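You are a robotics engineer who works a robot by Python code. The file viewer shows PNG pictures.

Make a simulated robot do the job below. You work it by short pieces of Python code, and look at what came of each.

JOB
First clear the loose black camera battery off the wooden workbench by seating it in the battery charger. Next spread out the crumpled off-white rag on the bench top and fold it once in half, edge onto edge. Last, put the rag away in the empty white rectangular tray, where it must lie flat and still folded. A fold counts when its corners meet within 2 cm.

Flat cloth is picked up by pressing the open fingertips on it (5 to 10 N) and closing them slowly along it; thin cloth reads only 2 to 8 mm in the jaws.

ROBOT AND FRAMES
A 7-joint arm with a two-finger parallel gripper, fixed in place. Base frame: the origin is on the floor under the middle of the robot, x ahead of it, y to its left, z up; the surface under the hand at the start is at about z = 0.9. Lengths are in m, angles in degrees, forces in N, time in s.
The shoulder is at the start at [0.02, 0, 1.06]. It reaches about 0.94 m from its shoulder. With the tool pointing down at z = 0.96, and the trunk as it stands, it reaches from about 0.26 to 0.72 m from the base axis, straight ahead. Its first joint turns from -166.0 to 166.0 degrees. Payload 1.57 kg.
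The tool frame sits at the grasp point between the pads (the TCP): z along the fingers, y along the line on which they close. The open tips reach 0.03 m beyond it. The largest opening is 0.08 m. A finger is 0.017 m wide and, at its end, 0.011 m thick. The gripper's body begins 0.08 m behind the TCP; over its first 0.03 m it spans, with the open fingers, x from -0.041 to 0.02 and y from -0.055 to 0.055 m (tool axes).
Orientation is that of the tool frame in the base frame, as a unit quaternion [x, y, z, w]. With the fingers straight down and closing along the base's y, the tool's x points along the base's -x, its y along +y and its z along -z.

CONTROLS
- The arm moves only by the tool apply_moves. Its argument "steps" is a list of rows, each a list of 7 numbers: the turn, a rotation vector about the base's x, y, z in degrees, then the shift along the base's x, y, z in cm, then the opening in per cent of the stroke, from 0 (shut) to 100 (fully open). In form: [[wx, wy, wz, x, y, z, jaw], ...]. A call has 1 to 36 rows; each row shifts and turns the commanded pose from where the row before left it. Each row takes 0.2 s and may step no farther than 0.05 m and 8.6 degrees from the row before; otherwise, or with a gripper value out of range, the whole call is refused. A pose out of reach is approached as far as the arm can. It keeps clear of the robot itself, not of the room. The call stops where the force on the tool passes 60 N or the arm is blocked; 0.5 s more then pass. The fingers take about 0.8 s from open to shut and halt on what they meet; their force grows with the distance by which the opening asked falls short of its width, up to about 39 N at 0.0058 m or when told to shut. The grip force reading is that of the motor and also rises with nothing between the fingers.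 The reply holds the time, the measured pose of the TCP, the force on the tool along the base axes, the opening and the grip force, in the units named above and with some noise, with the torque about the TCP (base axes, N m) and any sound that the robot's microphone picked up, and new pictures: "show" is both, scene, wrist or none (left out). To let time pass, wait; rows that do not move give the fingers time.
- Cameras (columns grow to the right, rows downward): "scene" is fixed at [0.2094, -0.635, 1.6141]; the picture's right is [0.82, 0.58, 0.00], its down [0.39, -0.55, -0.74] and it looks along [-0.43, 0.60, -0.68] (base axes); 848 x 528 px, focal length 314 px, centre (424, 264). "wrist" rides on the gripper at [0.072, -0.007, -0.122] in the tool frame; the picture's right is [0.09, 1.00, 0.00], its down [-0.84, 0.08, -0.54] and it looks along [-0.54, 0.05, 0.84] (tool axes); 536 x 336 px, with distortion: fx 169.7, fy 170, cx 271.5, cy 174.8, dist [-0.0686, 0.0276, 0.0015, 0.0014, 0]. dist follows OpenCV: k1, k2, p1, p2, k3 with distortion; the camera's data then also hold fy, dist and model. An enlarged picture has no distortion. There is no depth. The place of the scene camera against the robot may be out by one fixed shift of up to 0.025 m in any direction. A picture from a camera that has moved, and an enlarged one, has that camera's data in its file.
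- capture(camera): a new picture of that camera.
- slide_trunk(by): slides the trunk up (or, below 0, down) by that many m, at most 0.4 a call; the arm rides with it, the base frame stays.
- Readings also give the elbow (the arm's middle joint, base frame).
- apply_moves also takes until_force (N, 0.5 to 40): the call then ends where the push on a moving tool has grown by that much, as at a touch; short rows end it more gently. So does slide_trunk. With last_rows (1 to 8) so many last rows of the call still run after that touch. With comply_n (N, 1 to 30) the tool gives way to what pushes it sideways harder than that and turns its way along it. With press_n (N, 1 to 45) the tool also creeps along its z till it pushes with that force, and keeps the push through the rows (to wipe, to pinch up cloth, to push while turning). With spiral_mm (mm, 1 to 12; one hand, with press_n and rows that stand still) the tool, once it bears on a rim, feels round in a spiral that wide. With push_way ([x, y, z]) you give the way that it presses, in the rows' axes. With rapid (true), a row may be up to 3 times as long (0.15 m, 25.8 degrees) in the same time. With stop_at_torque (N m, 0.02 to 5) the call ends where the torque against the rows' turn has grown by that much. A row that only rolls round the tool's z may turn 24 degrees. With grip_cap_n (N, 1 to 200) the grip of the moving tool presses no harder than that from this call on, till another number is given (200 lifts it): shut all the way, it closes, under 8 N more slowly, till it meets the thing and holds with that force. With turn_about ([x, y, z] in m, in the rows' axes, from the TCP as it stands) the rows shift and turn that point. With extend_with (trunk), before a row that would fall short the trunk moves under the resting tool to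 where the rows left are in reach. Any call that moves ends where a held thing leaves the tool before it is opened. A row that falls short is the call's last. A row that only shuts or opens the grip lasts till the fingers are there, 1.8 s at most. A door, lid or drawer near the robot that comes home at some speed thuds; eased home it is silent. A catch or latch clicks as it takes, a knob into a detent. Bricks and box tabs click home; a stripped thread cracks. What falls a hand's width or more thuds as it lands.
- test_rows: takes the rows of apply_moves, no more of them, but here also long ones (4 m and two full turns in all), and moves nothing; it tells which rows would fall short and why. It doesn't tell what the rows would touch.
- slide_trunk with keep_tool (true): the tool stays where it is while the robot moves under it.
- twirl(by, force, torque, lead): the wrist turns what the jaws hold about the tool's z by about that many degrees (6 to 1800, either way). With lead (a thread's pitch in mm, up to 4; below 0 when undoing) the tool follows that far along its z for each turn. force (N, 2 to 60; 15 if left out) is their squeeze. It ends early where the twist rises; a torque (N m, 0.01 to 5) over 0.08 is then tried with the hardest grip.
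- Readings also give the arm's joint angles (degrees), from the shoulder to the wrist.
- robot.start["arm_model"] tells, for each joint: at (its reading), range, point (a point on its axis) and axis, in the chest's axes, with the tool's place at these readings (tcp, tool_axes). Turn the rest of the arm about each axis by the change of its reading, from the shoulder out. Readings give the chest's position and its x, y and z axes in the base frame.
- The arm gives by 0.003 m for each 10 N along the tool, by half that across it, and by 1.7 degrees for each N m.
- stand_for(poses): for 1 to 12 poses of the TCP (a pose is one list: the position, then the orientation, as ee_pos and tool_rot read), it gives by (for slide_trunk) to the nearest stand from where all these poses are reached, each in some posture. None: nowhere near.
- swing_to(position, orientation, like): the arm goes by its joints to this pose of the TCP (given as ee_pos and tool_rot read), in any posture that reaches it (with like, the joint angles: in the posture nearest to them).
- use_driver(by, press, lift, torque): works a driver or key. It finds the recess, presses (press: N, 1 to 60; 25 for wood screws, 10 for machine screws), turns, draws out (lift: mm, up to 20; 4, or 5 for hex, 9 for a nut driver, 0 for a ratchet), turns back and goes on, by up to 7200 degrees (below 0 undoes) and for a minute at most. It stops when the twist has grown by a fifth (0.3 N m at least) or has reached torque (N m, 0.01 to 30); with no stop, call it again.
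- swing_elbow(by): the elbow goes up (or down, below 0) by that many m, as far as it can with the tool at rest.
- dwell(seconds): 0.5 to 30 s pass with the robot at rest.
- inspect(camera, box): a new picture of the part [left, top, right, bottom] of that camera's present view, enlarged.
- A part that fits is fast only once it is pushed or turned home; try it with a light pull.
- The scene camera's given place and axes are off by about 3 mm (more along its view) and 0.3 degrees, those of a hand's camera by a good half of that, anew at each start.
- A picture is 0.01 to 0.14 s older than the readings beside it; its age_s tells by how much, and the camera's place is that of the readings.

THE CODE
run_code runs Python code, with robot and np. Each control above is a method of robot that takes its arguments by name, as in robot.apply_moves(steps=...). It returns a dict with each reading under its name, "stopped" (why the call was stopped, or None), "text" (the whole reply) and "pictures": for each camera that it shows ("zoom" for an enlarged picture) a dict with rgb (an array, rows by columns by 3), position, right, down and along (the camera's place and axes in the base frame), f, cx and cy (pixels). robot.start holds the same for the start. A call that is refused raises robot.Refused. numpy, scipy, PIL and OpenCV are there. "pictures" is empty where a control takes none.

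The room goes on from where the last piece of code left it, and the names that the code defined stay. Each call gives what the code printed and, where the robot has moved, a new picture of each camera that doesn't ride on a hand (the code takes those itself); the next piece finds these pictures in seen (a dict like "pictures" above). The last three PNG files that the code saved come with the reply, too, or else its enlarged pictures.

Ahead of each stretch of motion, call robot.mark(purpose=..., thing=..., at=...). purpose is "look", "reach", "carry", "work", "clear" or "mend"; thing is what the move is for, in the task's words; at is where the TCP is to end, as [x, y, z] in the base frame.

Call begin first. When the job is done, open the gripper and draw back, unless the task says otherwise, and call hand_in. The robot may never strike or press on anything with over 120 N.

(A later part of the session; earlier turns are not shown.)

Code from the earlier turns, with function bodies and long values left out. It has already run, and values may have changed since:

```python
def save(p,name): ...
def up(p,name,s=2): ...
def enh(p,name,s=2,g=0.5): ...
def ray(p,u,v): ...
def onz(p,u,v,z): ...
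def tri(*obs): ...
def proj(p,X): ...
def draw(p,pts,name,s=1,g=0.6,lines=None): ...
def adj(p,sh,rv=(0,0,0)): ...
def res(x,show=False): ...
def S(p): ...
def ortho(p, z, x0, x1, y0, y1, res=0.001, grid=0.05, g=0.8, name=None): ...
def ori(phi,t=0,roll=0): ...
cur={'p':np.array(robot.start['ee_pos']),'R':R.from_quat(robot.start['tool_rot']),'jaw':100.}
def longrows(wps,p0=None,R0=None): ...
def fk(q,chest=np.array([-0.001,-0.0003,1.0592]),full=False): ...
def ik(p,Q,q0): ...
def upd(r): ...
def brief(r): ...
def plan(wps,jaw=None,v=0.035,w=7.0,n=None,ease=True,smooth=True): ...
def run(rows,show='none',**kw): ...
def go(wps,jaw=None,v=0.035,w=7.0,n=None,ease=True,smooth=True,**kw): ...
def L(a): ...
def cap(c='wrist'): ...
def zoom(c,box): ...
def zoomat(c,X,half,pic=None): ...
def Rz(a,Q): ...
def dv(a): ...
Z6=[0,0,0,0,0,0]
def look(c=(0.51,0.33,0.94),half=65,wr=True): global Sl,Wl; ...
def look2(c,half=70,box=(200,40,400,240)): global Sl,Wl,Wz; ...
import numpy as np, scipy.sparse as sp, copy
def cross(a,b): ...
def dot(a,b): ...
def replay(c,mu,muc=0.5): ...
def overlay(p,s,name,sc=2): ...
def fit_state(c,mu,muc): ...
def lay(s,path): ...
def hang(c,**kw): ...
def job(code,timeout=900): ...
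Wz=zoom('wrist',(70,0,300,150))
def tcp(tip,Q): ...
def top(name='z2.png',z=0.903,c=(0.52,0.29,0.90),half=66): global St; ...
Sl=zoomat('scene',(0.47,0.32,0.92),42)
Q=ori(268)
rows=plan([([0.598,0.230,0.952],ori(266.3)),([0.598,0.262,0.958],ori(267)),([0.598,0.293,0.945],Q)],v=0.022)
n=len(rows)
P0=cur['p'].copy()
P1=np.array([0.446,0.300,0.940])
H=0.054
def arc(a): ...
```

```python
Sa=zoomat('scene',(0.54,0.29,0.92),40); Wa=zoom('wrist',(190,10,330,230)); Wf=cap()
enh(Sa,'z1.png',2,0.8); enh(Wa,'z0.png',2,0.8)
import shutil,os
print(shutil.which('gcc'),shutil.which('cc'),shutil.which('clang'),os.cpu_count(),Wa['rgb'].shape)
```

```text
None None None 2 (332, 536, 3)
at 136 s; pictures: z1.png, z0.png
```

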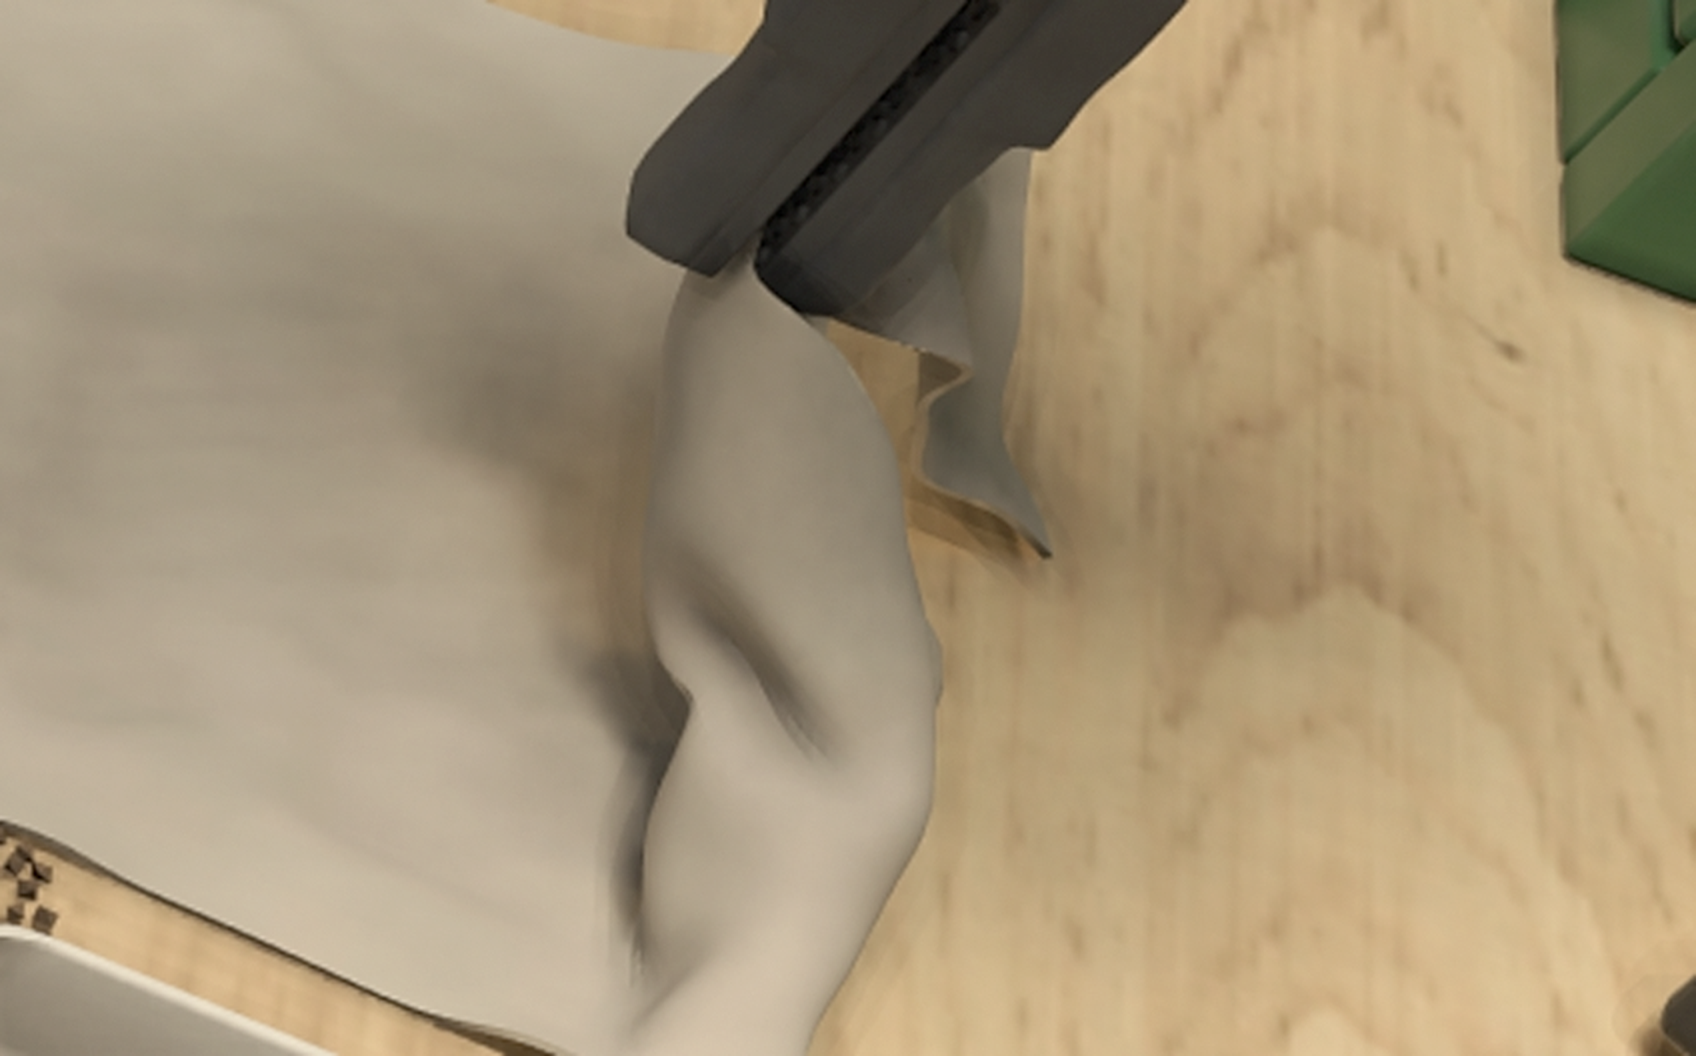

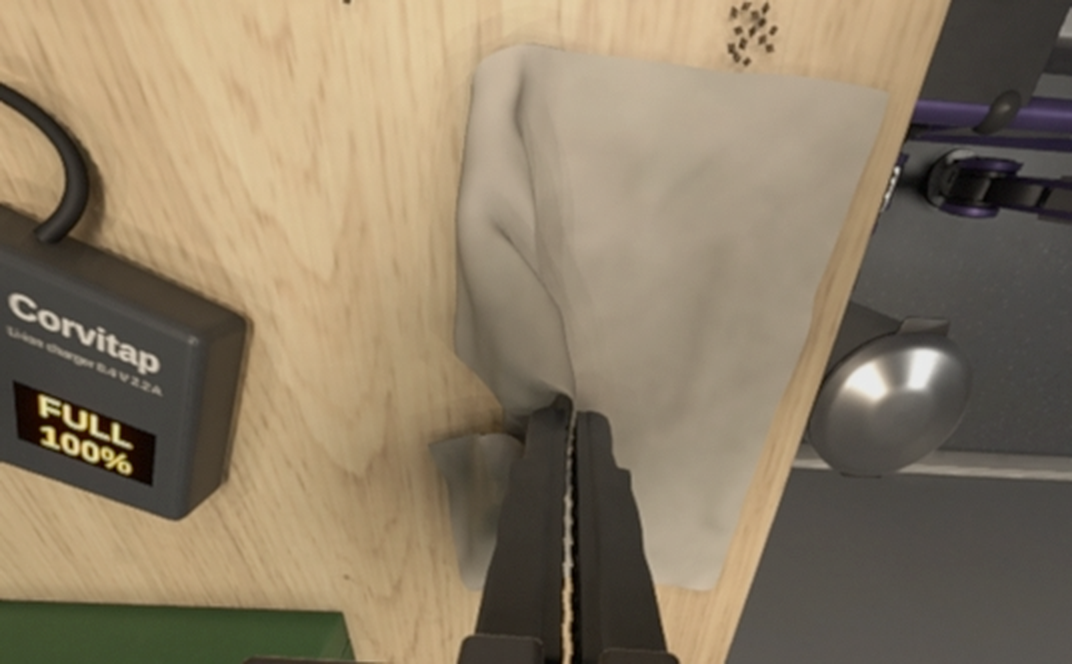

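```python
open('simlib.py','a').write('''
def mk(c,muc,ky,N=16,L=0.217,mu=0.45,ks=120.):
    s=PCloth(N=N,L=L,c=c,mu=mu,muc=muc,ks=ks,th=0.003);s.plast(c,ky);s.x=np.c_[0.403+s.uv[:,0],0.187+s.uv[:,1],np.zeros(N*N)];s.cor=[s.I[0,-1],s.I[0,0],s.I[-1,-1],s.I[-1,0]];return s
def pinpath(s,idx,f,T):
    s.pin=np.array(idx);s.step(T,f)
def upinch(s,outer,mid,inner,ax,T=0.4):
    ax=np.array(ax,float);idx=list(outer)+list(mid)+list(inner);x0=s.x[idx].copy();c=x0.mean(0)
    sg=np.r_[np.ones(len(outer)),np.zeros(len(mid)),-np.ones(len(inner))];d=(x0-c)@ax;l=np.abs(d[sg!=0]).mean()
    def f(u):
        a=u*np.radians(82);x=x0.copy();x+=np.outer(d*(np.cos(a)-1),ax);x[:,2]+=np.maximum(0,l-np.abs(d))*np.sin(a);return x
    pinpath(s,idx,f,T);p=c.copy();p[2]=0;s.grab(idx,p,R.identity());return p
def stage1(s,H=0.054,amax=100):
    I=s.I;k=s.N//2;cs=[k-1,k];p0=upinch(s,I[-1,cs],I[-2,cs],I[-3,cs],[1,0,0]);p1=np.array([p0[0]-0.152,p0[1]+0.004,0.009]);s.p0=p0;s.p1=p1
    for a in np.radians(np.arange(10,amax+1,10)):
        p=p0+(p1-p0)*(1-np.cos(a))/2;p[2]+=H*np.sin(a);s.move(p,None,0.14,False)
    s.step(0.15);return s
def stage2(s,H=0.054):
    for a in np.radians(np.arange(110,181,10)):
        p=s.p0+(s.p1-s.p0)*(1-np.cos(a))/2;p[2]+=H*np.sin(a);s.move(p,None,0.14,False)
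    s.step(0.15);return s
''')
job('''
mats=[(0.008,0.8,40),(0.011,0.8,30),(0.011,0.8,15),(0.014,0.8,15),(0.014,0.8,40),(0.018,0.8,12)]
def ev(m):
    s=stage1(mk(*m));pickle.dump(s,open('st1_%d.pk'%mats.index(m),'wb'));o=[render(s,size=280,txt=str(m)),render(s,SV,size=280,txt=str(np.round(s.x[s.cor[2]],3)))]
    stage2(s);return o+[render(s,size=280,txt=str(np.round(s.x[s.cor[2]],3)))]
if __name__=='__main__':
  with Pool(2) as P: r=P.map(ev,mats)
  sheet([a[k] for k in range(3) for a in r],'z0.png',6)
''')
```

```text
27
at 136 s; pictures: z0.png
```

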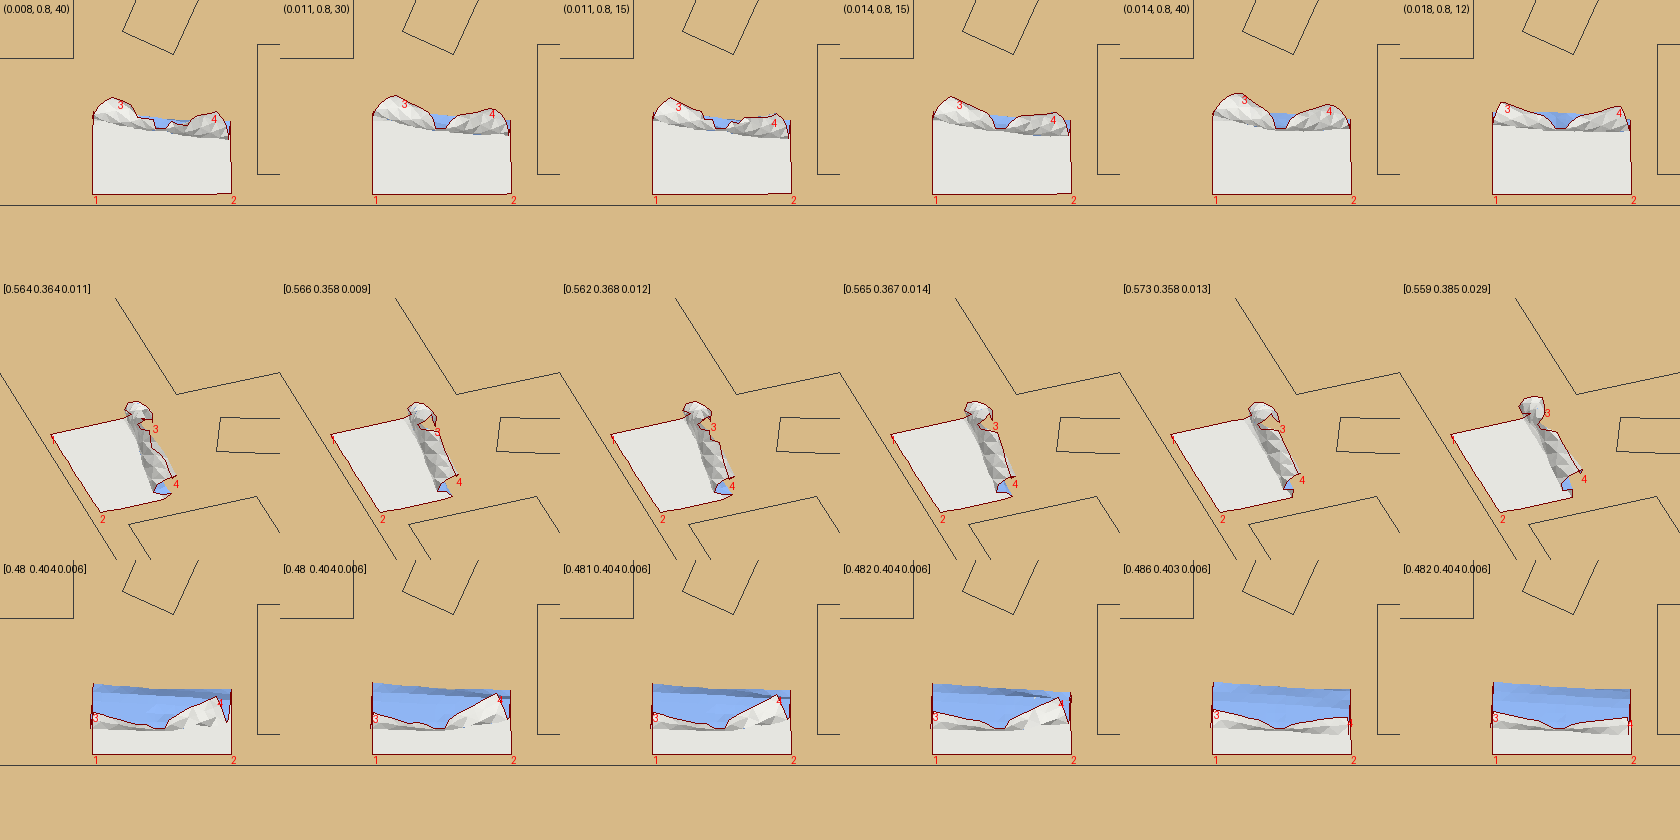

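```python
open('simlib.py','a').write('''
def retri(s,mode,ks):
    I=s.I;N=s.N;T=[];dg=[]
    for i in range(N-1):
        for j in range(N-1):
            if (mode=='alt' and (i+j)%2==0) or mode=='u1': T+=[(I[i,j],I[i+1,j],I[i+1,j+1]),(I[i,j],I[i+1,j+1],I[i,j+1])];dg.append((I[i,j],I[i+1,j+1]))
            else: T+=[(I[i,j],I[i+1,j],I[i,j+1]),(I[i+1,j],I[i+1,j+1],I[i,j+1])];dg.append((I[i+1,j],I[i,j+1]))
    dg=np.array(dg);n0=2*N*(N-1);s.a=np.r_[s.a[:n0],dg[:,0]];s.b=np.r_[s.b[:n0],dg[:,1]];s.k=np.r_[s.k[:n0],np.full(len(dg),ks)]
    s.l=np.linalg.norm(s.uv[s.a]-s.uv[s.b],axis=1);n=len(s.a)
    s.D=sp.csr_matrix((np.r_[np.ones(n),-np.ones(n)],(np.r_[np.arange(n),np.arange(n)],np.r_[s.b,s.a])),shape=(n,N*N));s.DT=s.D.T.tocsr()
    s.T=np.array(T);cu=s.uv[s.T].mean(1);s.far=np.linalg.norm(s.uv[:,None]-cu[None],axis=2)>1.3*s.h;return s
''')
job('''
mats=[(0.008,0.8,40,'alt',30),(0.008,0.8,40,'u1',30),(0.008,0.8,40,'alt',2),(0.012,0.8,15,'alt',30),(0.012,0.8,15,'alt',2),(0.016,0.8,8,'alt',5)]
def ev(m):
    s=stage1(retri(mk(*m[:3]),*m[3:]));pickle.dump(s,open('st1_%d.pk'%mats.index(m),'wb'));o=[render(s,size=280,txt=str(m)),render(s,SV,size=280,txt=str(np.round(s.x[s.cor[2]],3)))]
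    stage2(s);return o+[render(s,size=280,txt=str(np.round(s.x[s.cor[2]],3)))]
if __name__=='__main__':
  with Pool(2) as P: r=P.map(ev,mats)
  sheet([a[k] for k in range(3) for a in r],'z0.png',6)
''')
```

```text
20
at 136 s; pictures: z0.png
```

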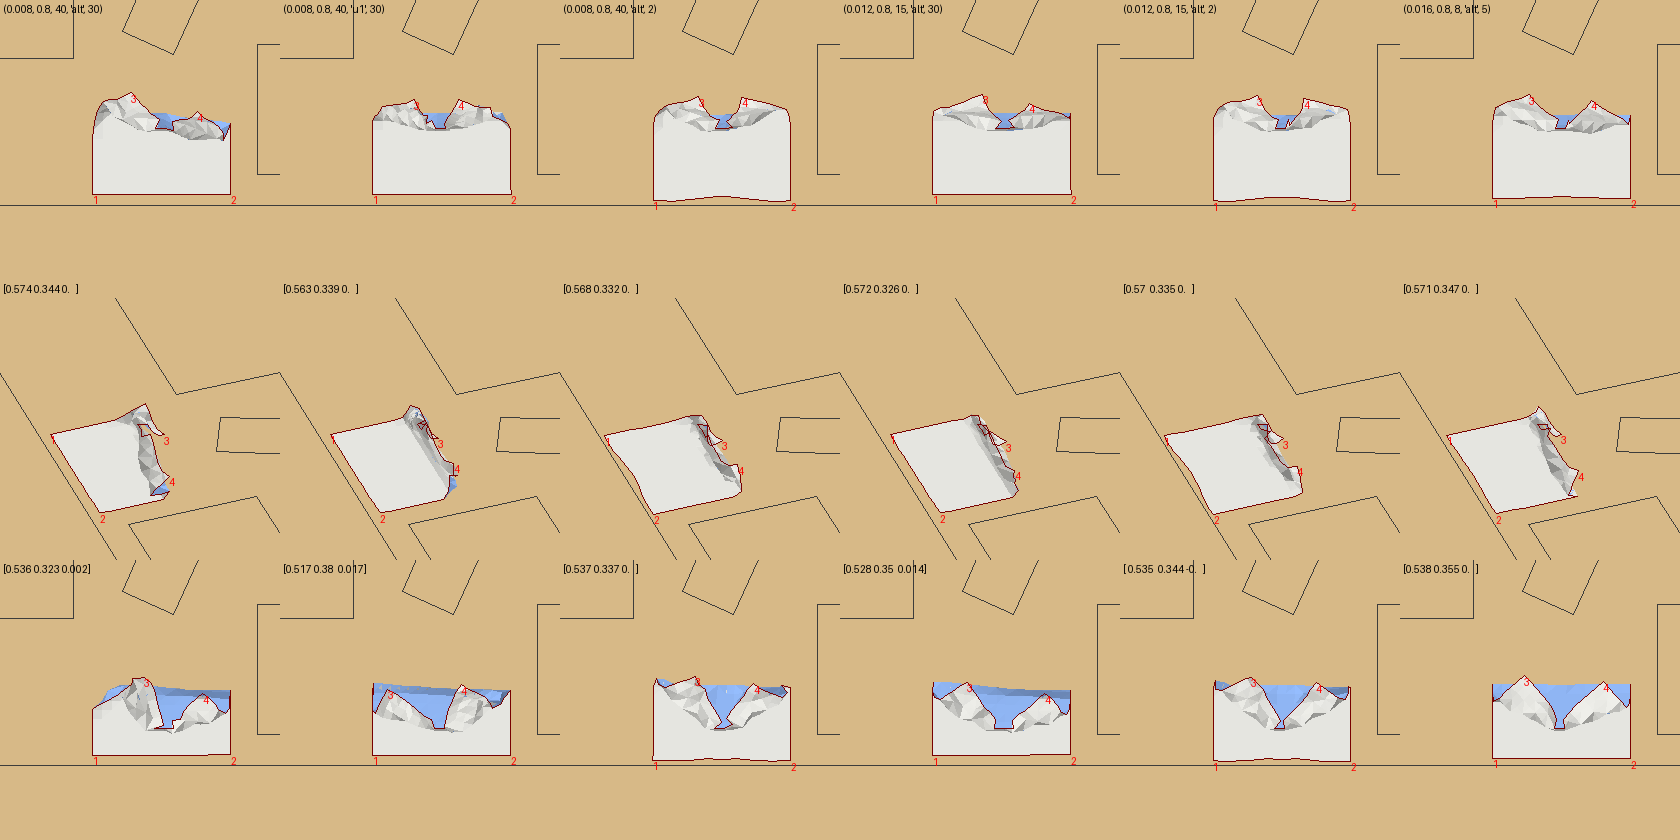

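```python
open('simlib.py','a').write('''
def hem(s):
    I=s.I;h=s.h
    idx=[];tg=[]
    x=s.x.copy()
    for i in range(s.N):
        u=i*h;a=np.clip((u-0.11)/0.06,0,1)*np.radians(168)
        if a>0:
            zz=max(0.0,h*np.sin(a));s.x[I[i,1],2]=zz+0.0005;s.x[I[i,2],2]=zz*0.7;s.x[I[i,3],2]=zz*0.3
            s.x[I[i,0],1]=s.x[I[i,1],1]-h*np.cos(a);s.x[I[i,0],2]=0
    s.contacts();s.step(0.3);return s
def side(s,size=280,txt=''):
    im=Image.new('RGB',(size,size//2),(215,185,135));d=ImageDraw.Draw(im);sc=size/0.2
    q=np.c_[(s.x[:,0]-0.39)*sc,size/2-10-s.x[:,2]*sc];I=s.I
    for j in range(s.N): d.line([tuple(a) for a in q[I[:,j]]],fill=(150,150,150))
    d.line([tuple(a) for a in q[I[:,0]]],fill=(0,120,0));d.line([tuple(a) for a in q[I[:,-1]]],fill=(0,0,200));d.line([tuple(a) for a in q[I[-1]]],fill=(200,0,0))
    for k,i in enumerate(s.cor):d.text(tuple(q[i]),'1234'[k],fill=(0,0,0))
    d.text((3,3),txt,fill=(0,0,0));return im
def zt(s,size=280,txt=''):
    im=render(s,size=int(size*0.44/0.28));k=im.width/0.44;im=im.crop((int(0.115*k),int(0.11*k),int(0.115*k)+size,int(0.11*k)+int(size*0.8)));ImageDraw.Draw(im).text((3,3),txt,fill=(0,0,0))
    o=Image.new('RGB',(size,int(size*1.3)));o.paste(im,(0,0));o.paste(side(s,size),(0,int(size*0.8)));return o
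def c34(s): return ' '.join(str(np.round(s.x[s.cor[k]]*1e3).astype(int)) for k in (2,3))
''')
job('''
mats=[(0.012,0.8,15,'alt',30),(0.012,0.8,10,'alt',8),(0.010,0.6,15,'u2',15),(0.014,1.0,10,'u1',10)]
def ev(m):
    s=stage1(hem(retri(mk(*m[:3]),*m[3:])));pickle.dump(s,open('st1_%d.pk'%mats.index(m),'wb'));o=[zt(s,txt=c34(s))]
    for x,z in ((0.485,0.045),(0.465,0.03),(0.45,0.015),(0.435,0.01),(0.42,0.008)):
        s.move([x,s.p[1],z],None,0.45);o.append(zt(s,txt=c34(s)))
    return o
if __name__=='__main__':
  with Pool(2) as P: r=P.map(ev,mats)
  sheet(sum(r,[]),'z0.png',6)
''')
```

```text
21
at 136 s; pictures: z0.png
```

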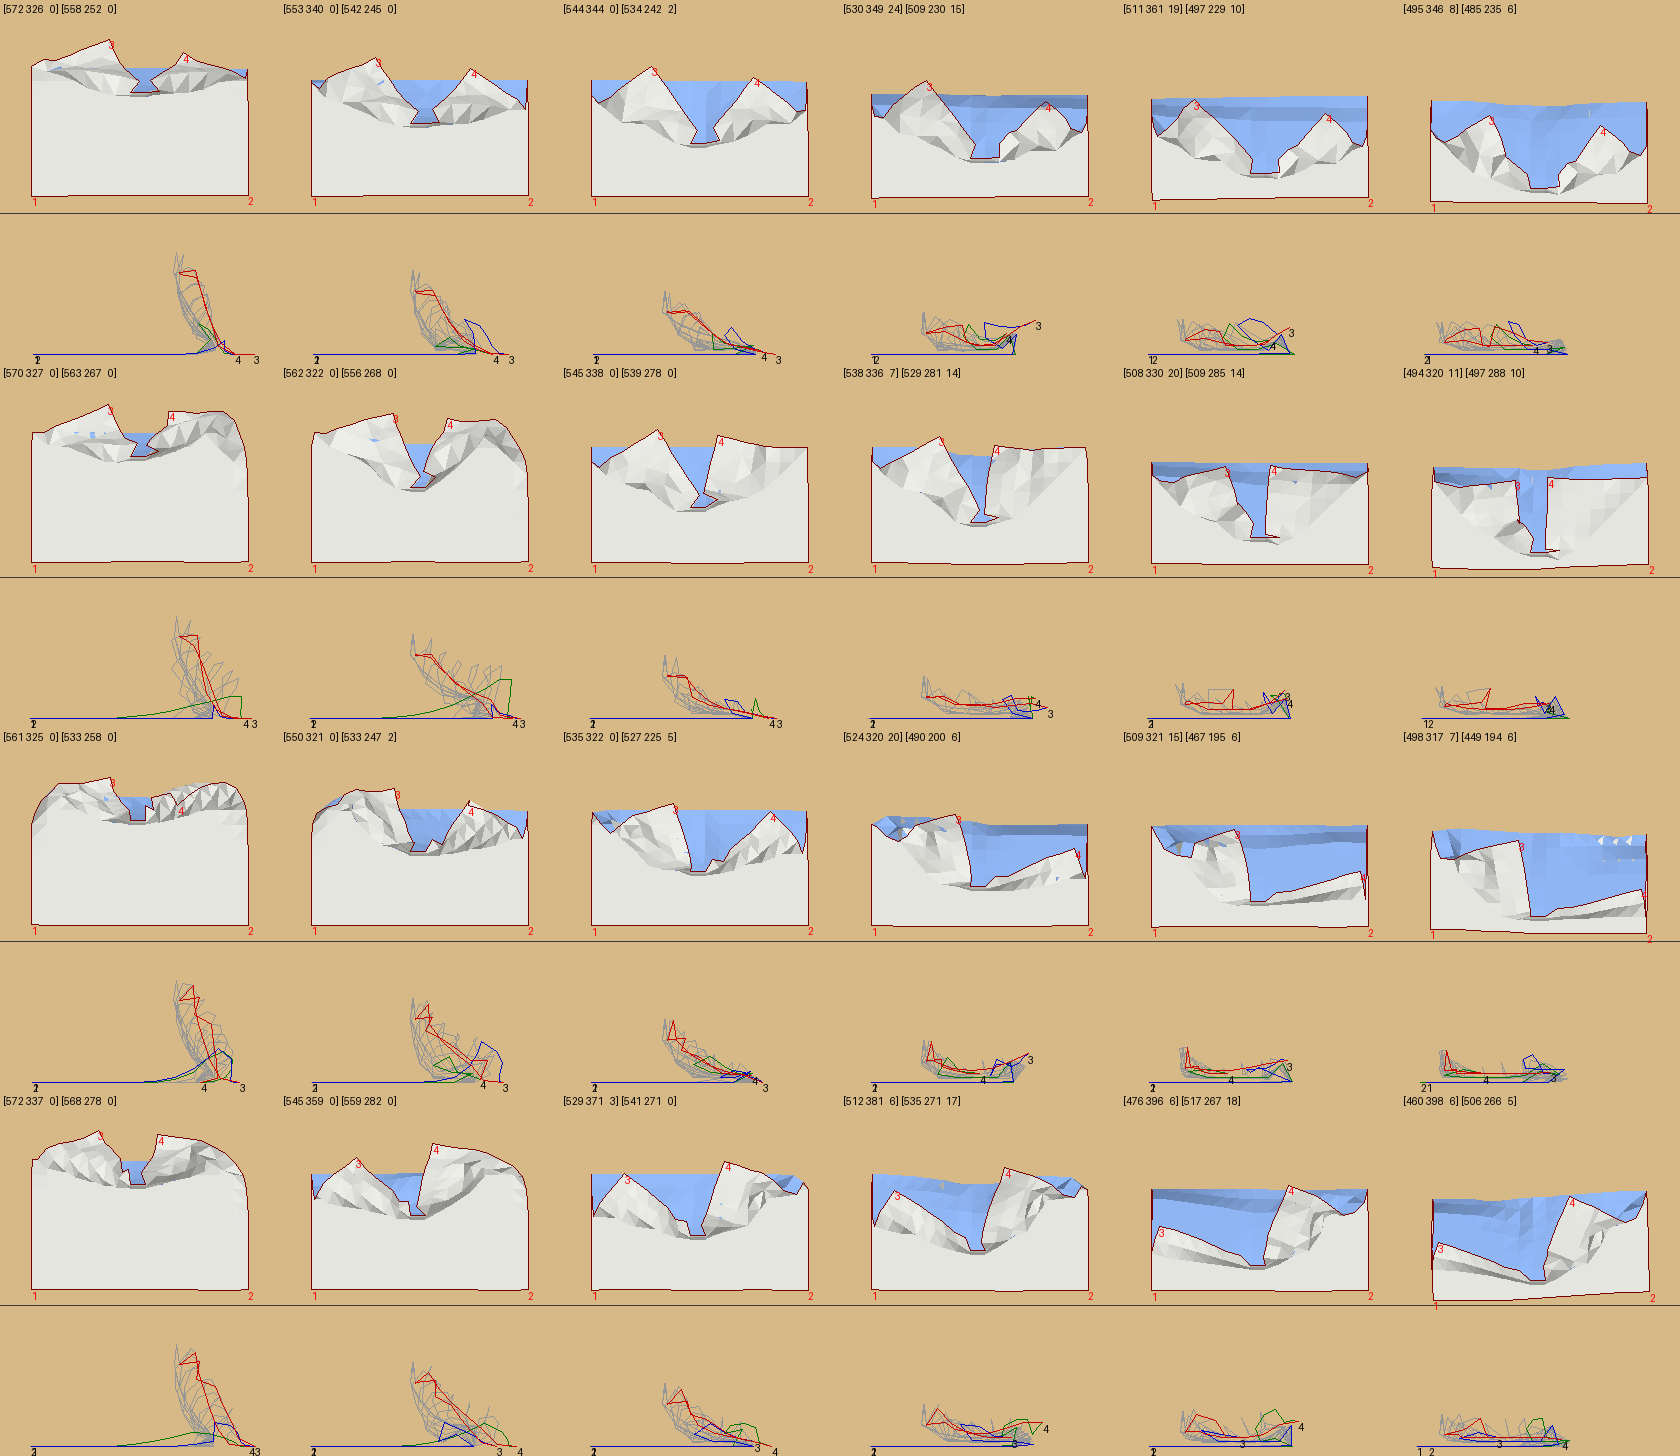

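```python
robot.mark(purpose='work',thing='off-white rag',at=[0.450,0.2995,0.944])
r=go([([0.485,0.2975,0.976],ori(268)),([0.465,0.2988,0.961],ori(268)),([0.450,0.2995,0.944],ori(268))],jaw=0,v=0.016)
look2((0.50,0.29,0.91),56,(100,0,400,200)); top()
```

```text
t 137.3 p [0.4508, 0.2991, 0.9464] F [-0.1, 0.3, -0.6] T [0.02, -0.03, 0.02] open 0.0018 grip 39.0 q [-22.2, 32.8, 17.1, 94.2, -11.2, 54.6, -44.7] STOP None
    joints allow a turn about the tool's z of: [270.0, -160.0]
at 138 s; pictures: scene, z1.png, z0.png, z2.png
```

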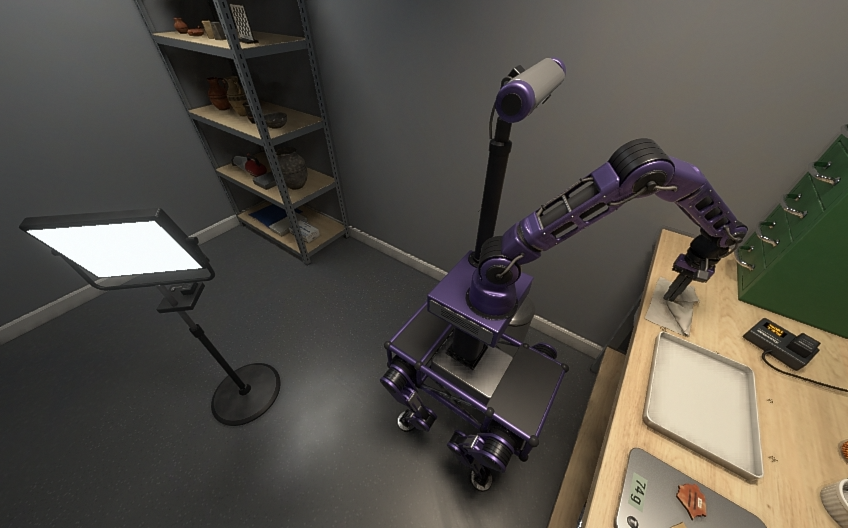

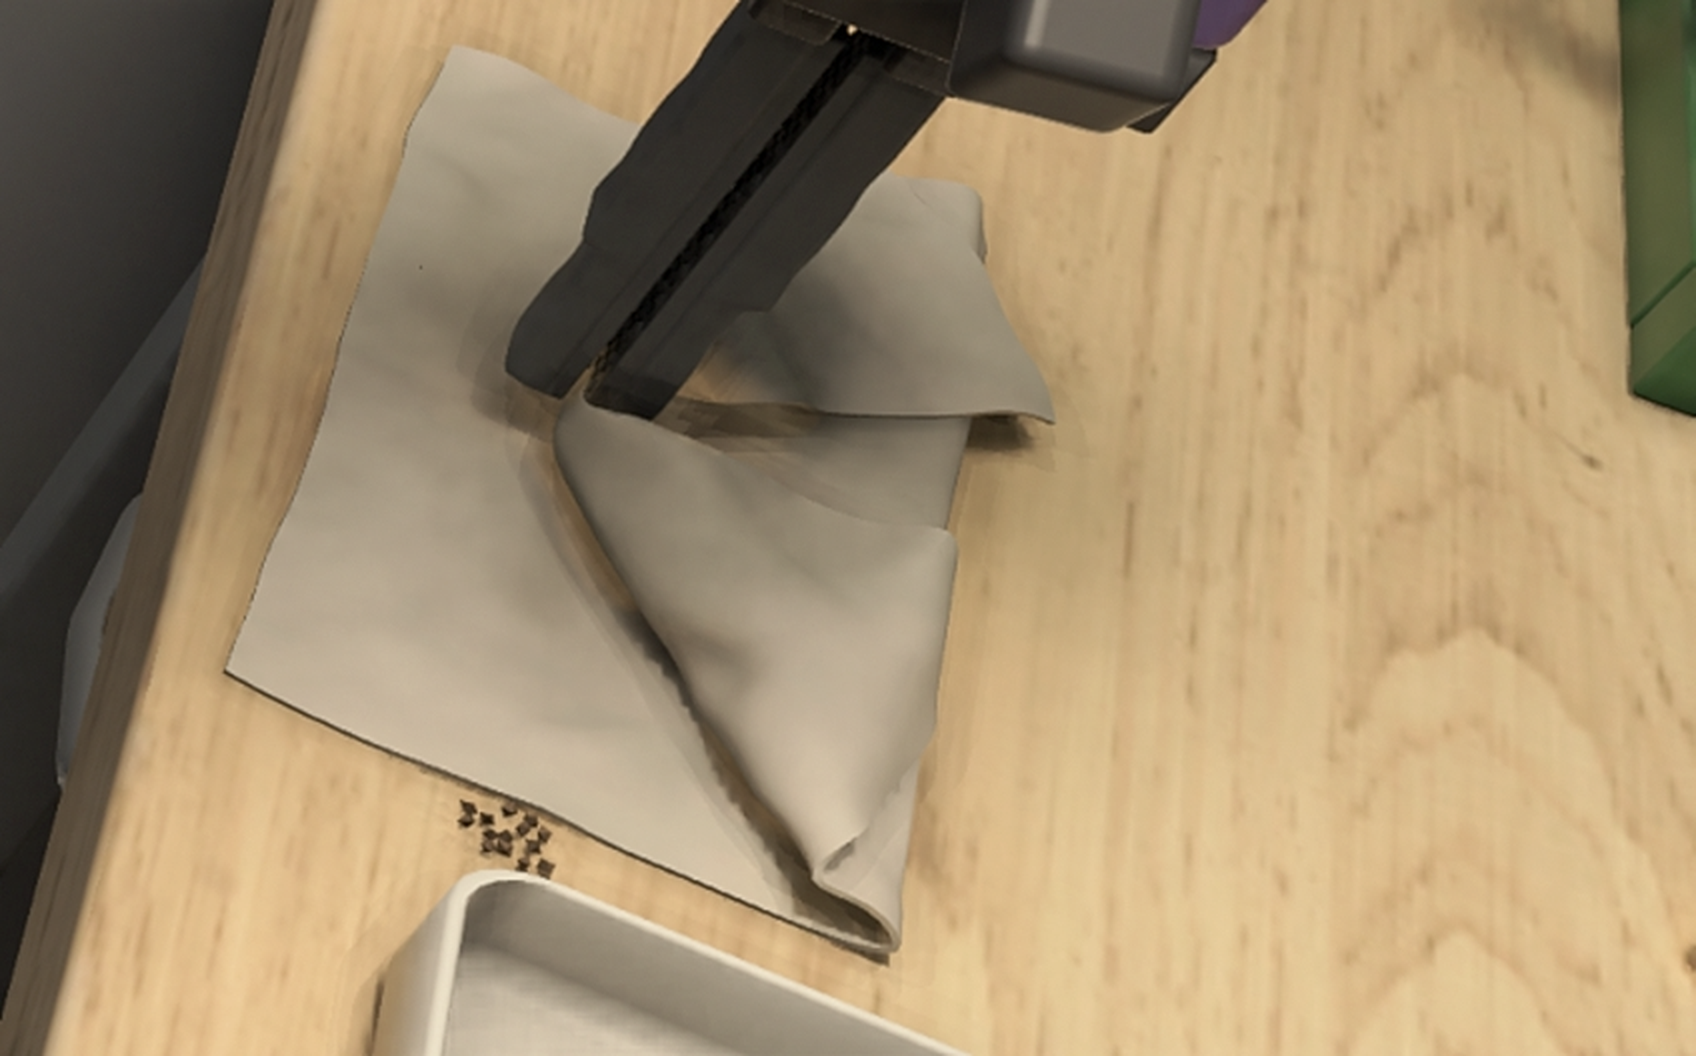

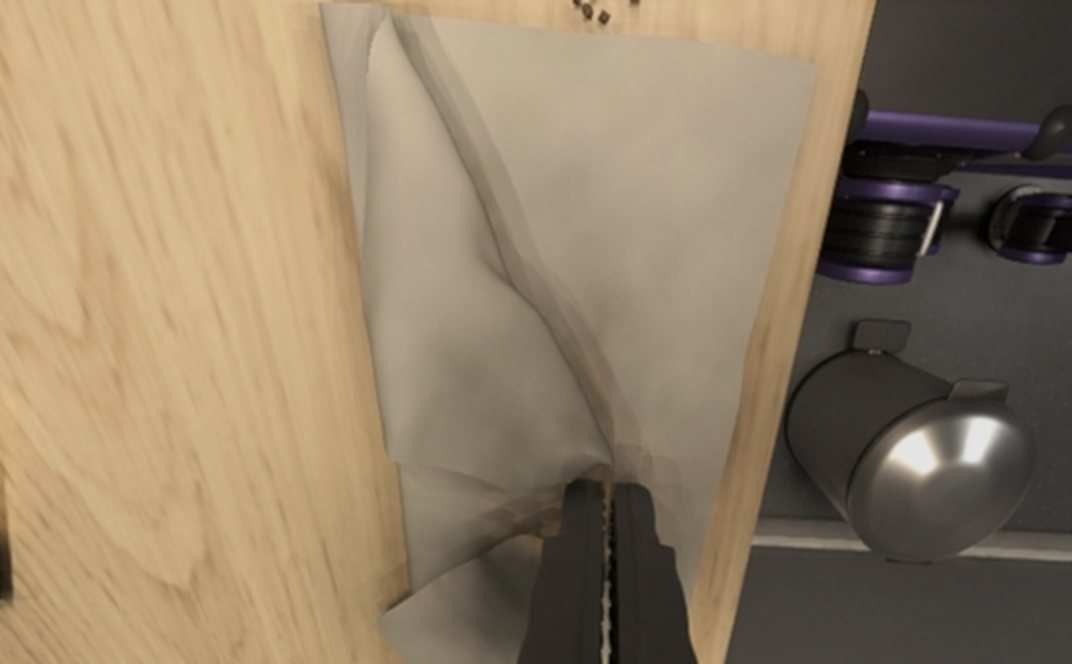

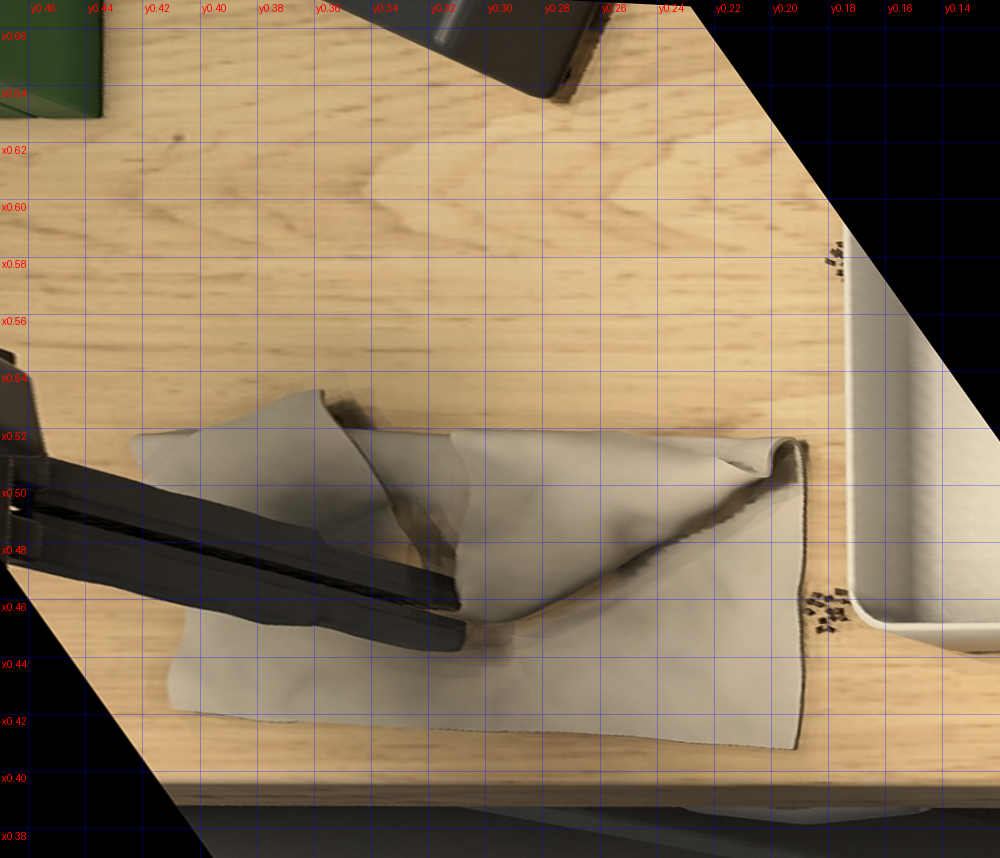

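```python
for nm,a,b in (('C3',(1054,422),(380,617)),('C4a',(955,535),(390,460)),('foldend',(900,945),(320,4)),('cone',(815,878),(386,14))):
    X,e=tri((Sl,a[0]/2,a[1]/2),(Wz,b[0]/2,b[1]/2)); print(nm,L(X),e[0])
Sa=zoomat('scene',(0.505,0.285,0.91),36); Wa=zoom('wrist',(170,110,290,230)); Wf=cap()
enh(Sa,'z1.png',2,1.0); enh(Wa,'z0.png',2,0.9)
```

```text
C3 [0.5301, 0.3446, 0.913] [0.0005 0.     0.0003]
C4a [0.5102, 0.2799, 0.9281] [ 0.0011 -0.      0.0004]
foldend [0.5168, 0.1893, 0.9075] [ 0.0011 -0.      0.0004]
cone [0.5014, 0.1913, 0.9127] [ 0.0014 -0.0001  0.0005]
at 138 s; pictures: z1.png, z0.png
```

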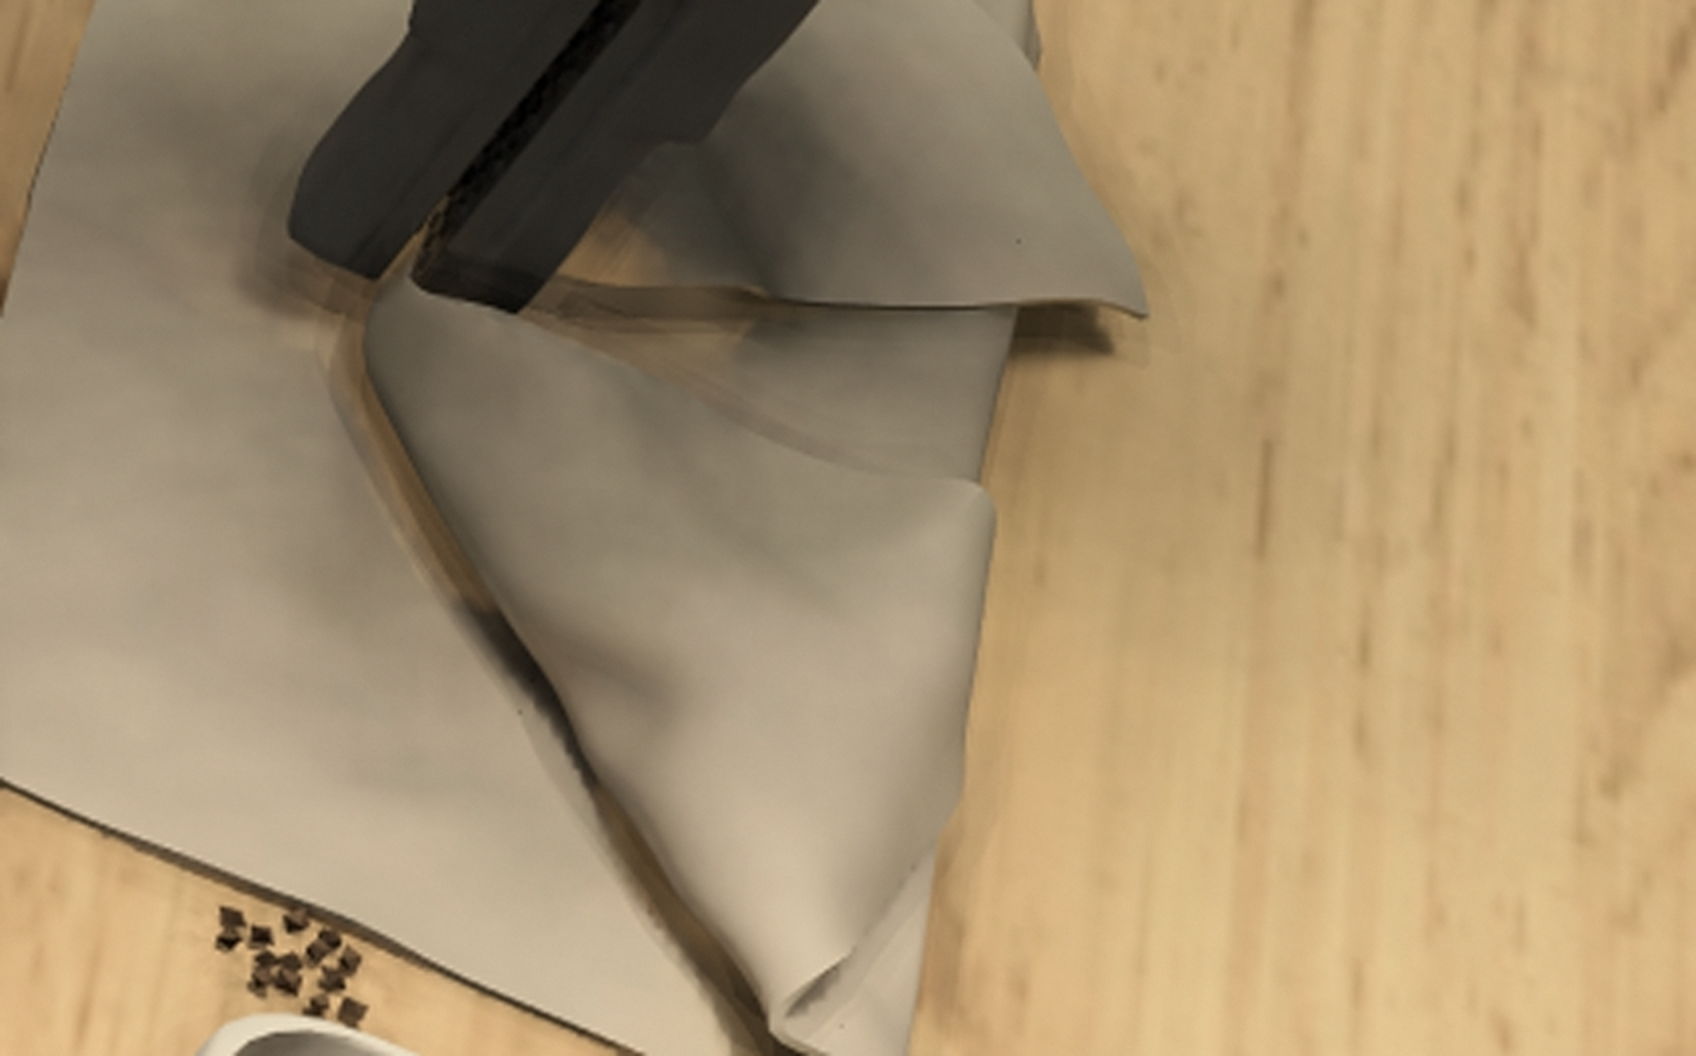

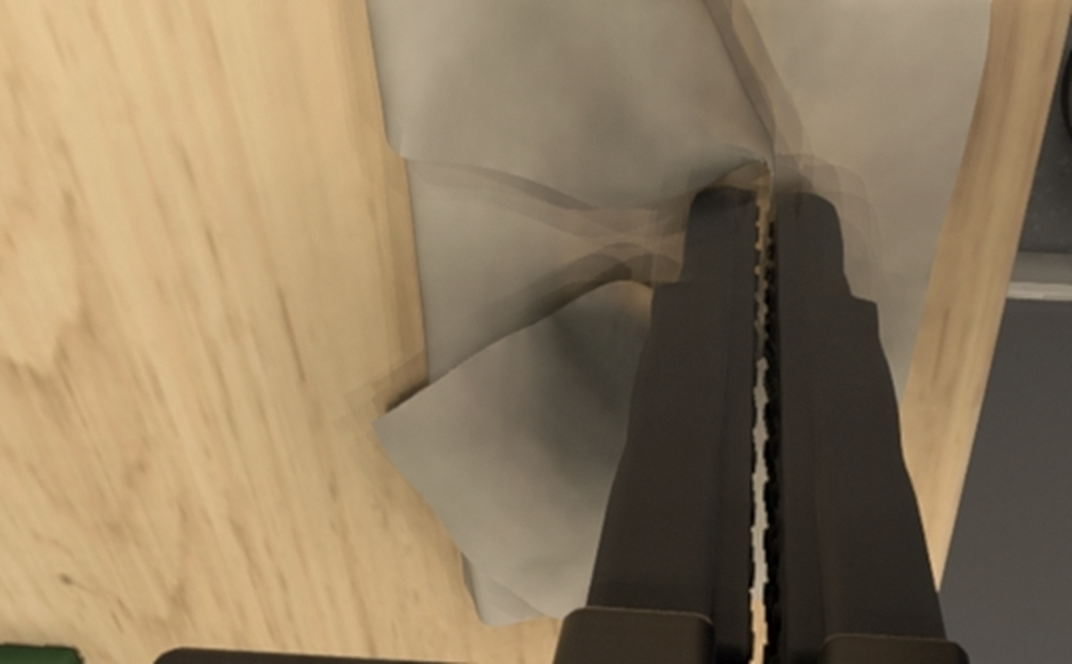

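```python
open('simlib.py','a').write('''
def flip(s,idx,tgt,H,T=1.3,rot=135,snap=None,zend=0.011,side_=0):
    p0=s.x[idx].mean(0);d=np.array([tgt[0]-p0[0],tgt[1]-p0[1],0]);d/=np.linalg.norm(d);ax=np.cross([0,0,1],d)
    s.grab(idx,p0,R.identity());p1=np.array([tgt[0],tgt[1],zend]);n=12
    for i in range(1,n+1):
        a=np.pi*i/n;u=(1-np.cos(a))/2;p=p0+(p1-p0)*u+ax*side_*np.sin(a);p[2]+=H*np.sin(a)
        s.move(p,R.from_rotvec(ax*np.radians(rot*min(1,0.3+0.8*i/n)*min(1,i/2))),T/n,False)
        if snap is not None and i in (6,): snap.append(s.copy())
    s.step(0.1);s.pin=None;s.step(0.3);return s
def es(s): return ' '.join('%.0f,%.0f'%tuple(e[:2]*1e3) for e in err(s))
''')
job('''
def ev(a):
    k,H=a;s=pickle.load(open('st1_%d.pk'%k,'rb'))
    for x,z in ((0.485,0.045),(0.465,0.03),(0.45,0.015)): s.move([x,s.p[1],z],None,0.4)
    s.pin=None;s.step(0.3);o=[zt(s,txt=c34(s))];I=s.I;sn=[]
    flip(s,[I[-1,-1],I[-2,-1],I[-1,-2]],s.x[s.cor[0]]+[0.004,-0.004,0],H,snap=sn);o+=[zt(sn[0],txt='H%g'%H),zt(s,txt=es(s))];sn=[]
    flip(s,[I[-1,0],I[-2,0],I[-1,1]],s.x[s.cor[1]]+[0.004,0.004,0],H,snap=sn);o+=[zt(sn[0],txt='H%g'%H),zt(s,txt=es(s))]
    return o
if __name__=='__main__':
  with Pool(2) as P: r=P.map(ev,[(1,0.02),(1,0.055),(0,0.02),(0,0.055)])
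  sheet(sum(r,[]),'z0.png',5)
''')
for ro in (-40,-45,-50):
    Q=ori(248,0,ro); print(ro,robot.stand_for(poses=[L(tcp([0.525,0.347,0.912],Q))+L(Q.as_quat())])['text'])
```

```text
21
-40 by: None
-45 by: None
-50 by: None
at 138 s; pictures: scene, z0.png
```

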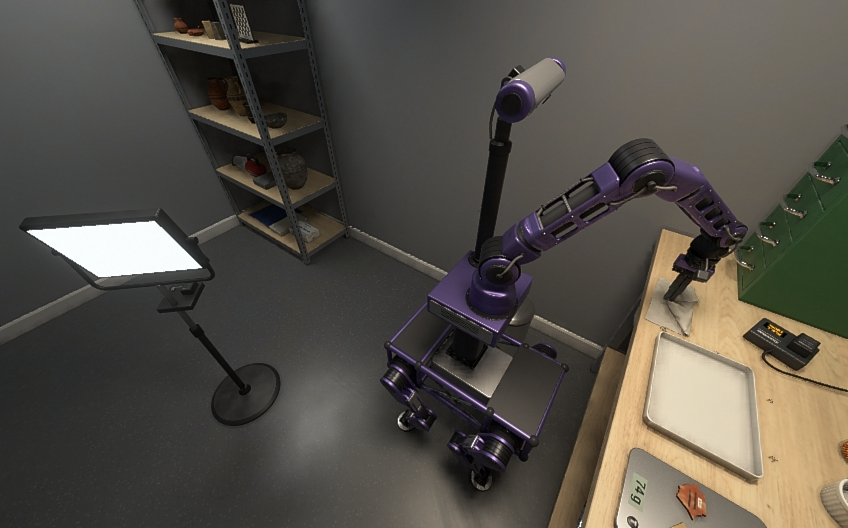

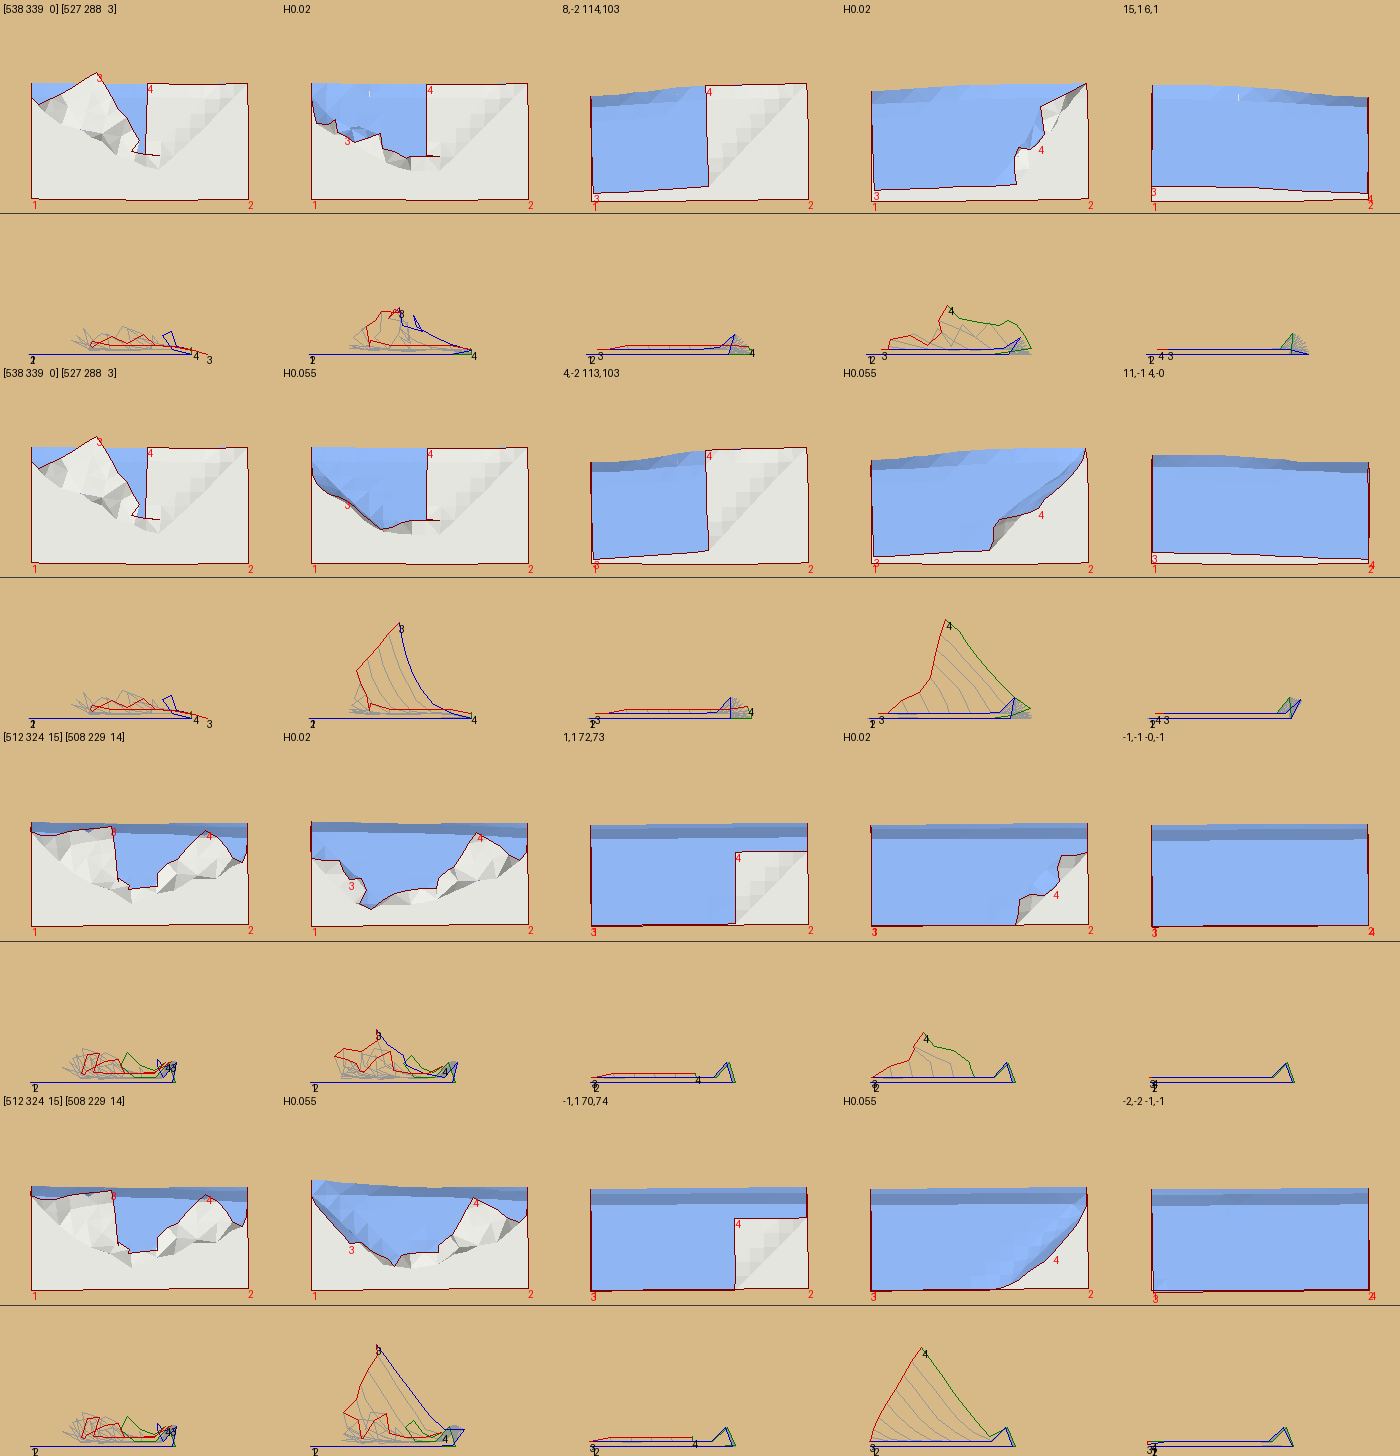

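```python
def Eposes(E,Q,j):  # TCP when the lower finger's inner tip edge is at E (lower = the finger that is lower)
    y=Q.apply([0,1,0]); y=y if y[2]>0 else -y
    return tcp(np.array(E)+y*j/100*0.04,Q)
def onerow(p,Q,j,p0=None,Q0=None):
    p0=cur['p'] if p0 is None else p0; Q0=cur['R'] if Q0 is None else Q0
    return [float(x) for x in np.r_[np.degrees((Q*Q0.inv()).as_rotvec()),(np.array(p)-p0)*100,j]]
for ph in (210,215,222,230):
  for ro in (-45,):
    Q=ori(ph,0,ro); p=Eposes([0.524,0.350,0.909],Q,30); Q2=ori(263,0,42); p2=tcp([0.428,0.403,0.914],Q2); pm=np.array([0.48,0.375,0.99]); Qm=ori(240)
    t=robot.test_rows(steps=[onerow(p,Q,30),onerow(pm,Qm,0,p,Q),onerow(p2,Q2,0,pm,Qm)]); print(ph,ro,t['text'][:400])
```

```text
210 -45 every row is in reach
215 -45 every row is in reach
222 -45 every row is in reach
230 -45 every row is in reach
at 138 s; pictures: scene
```

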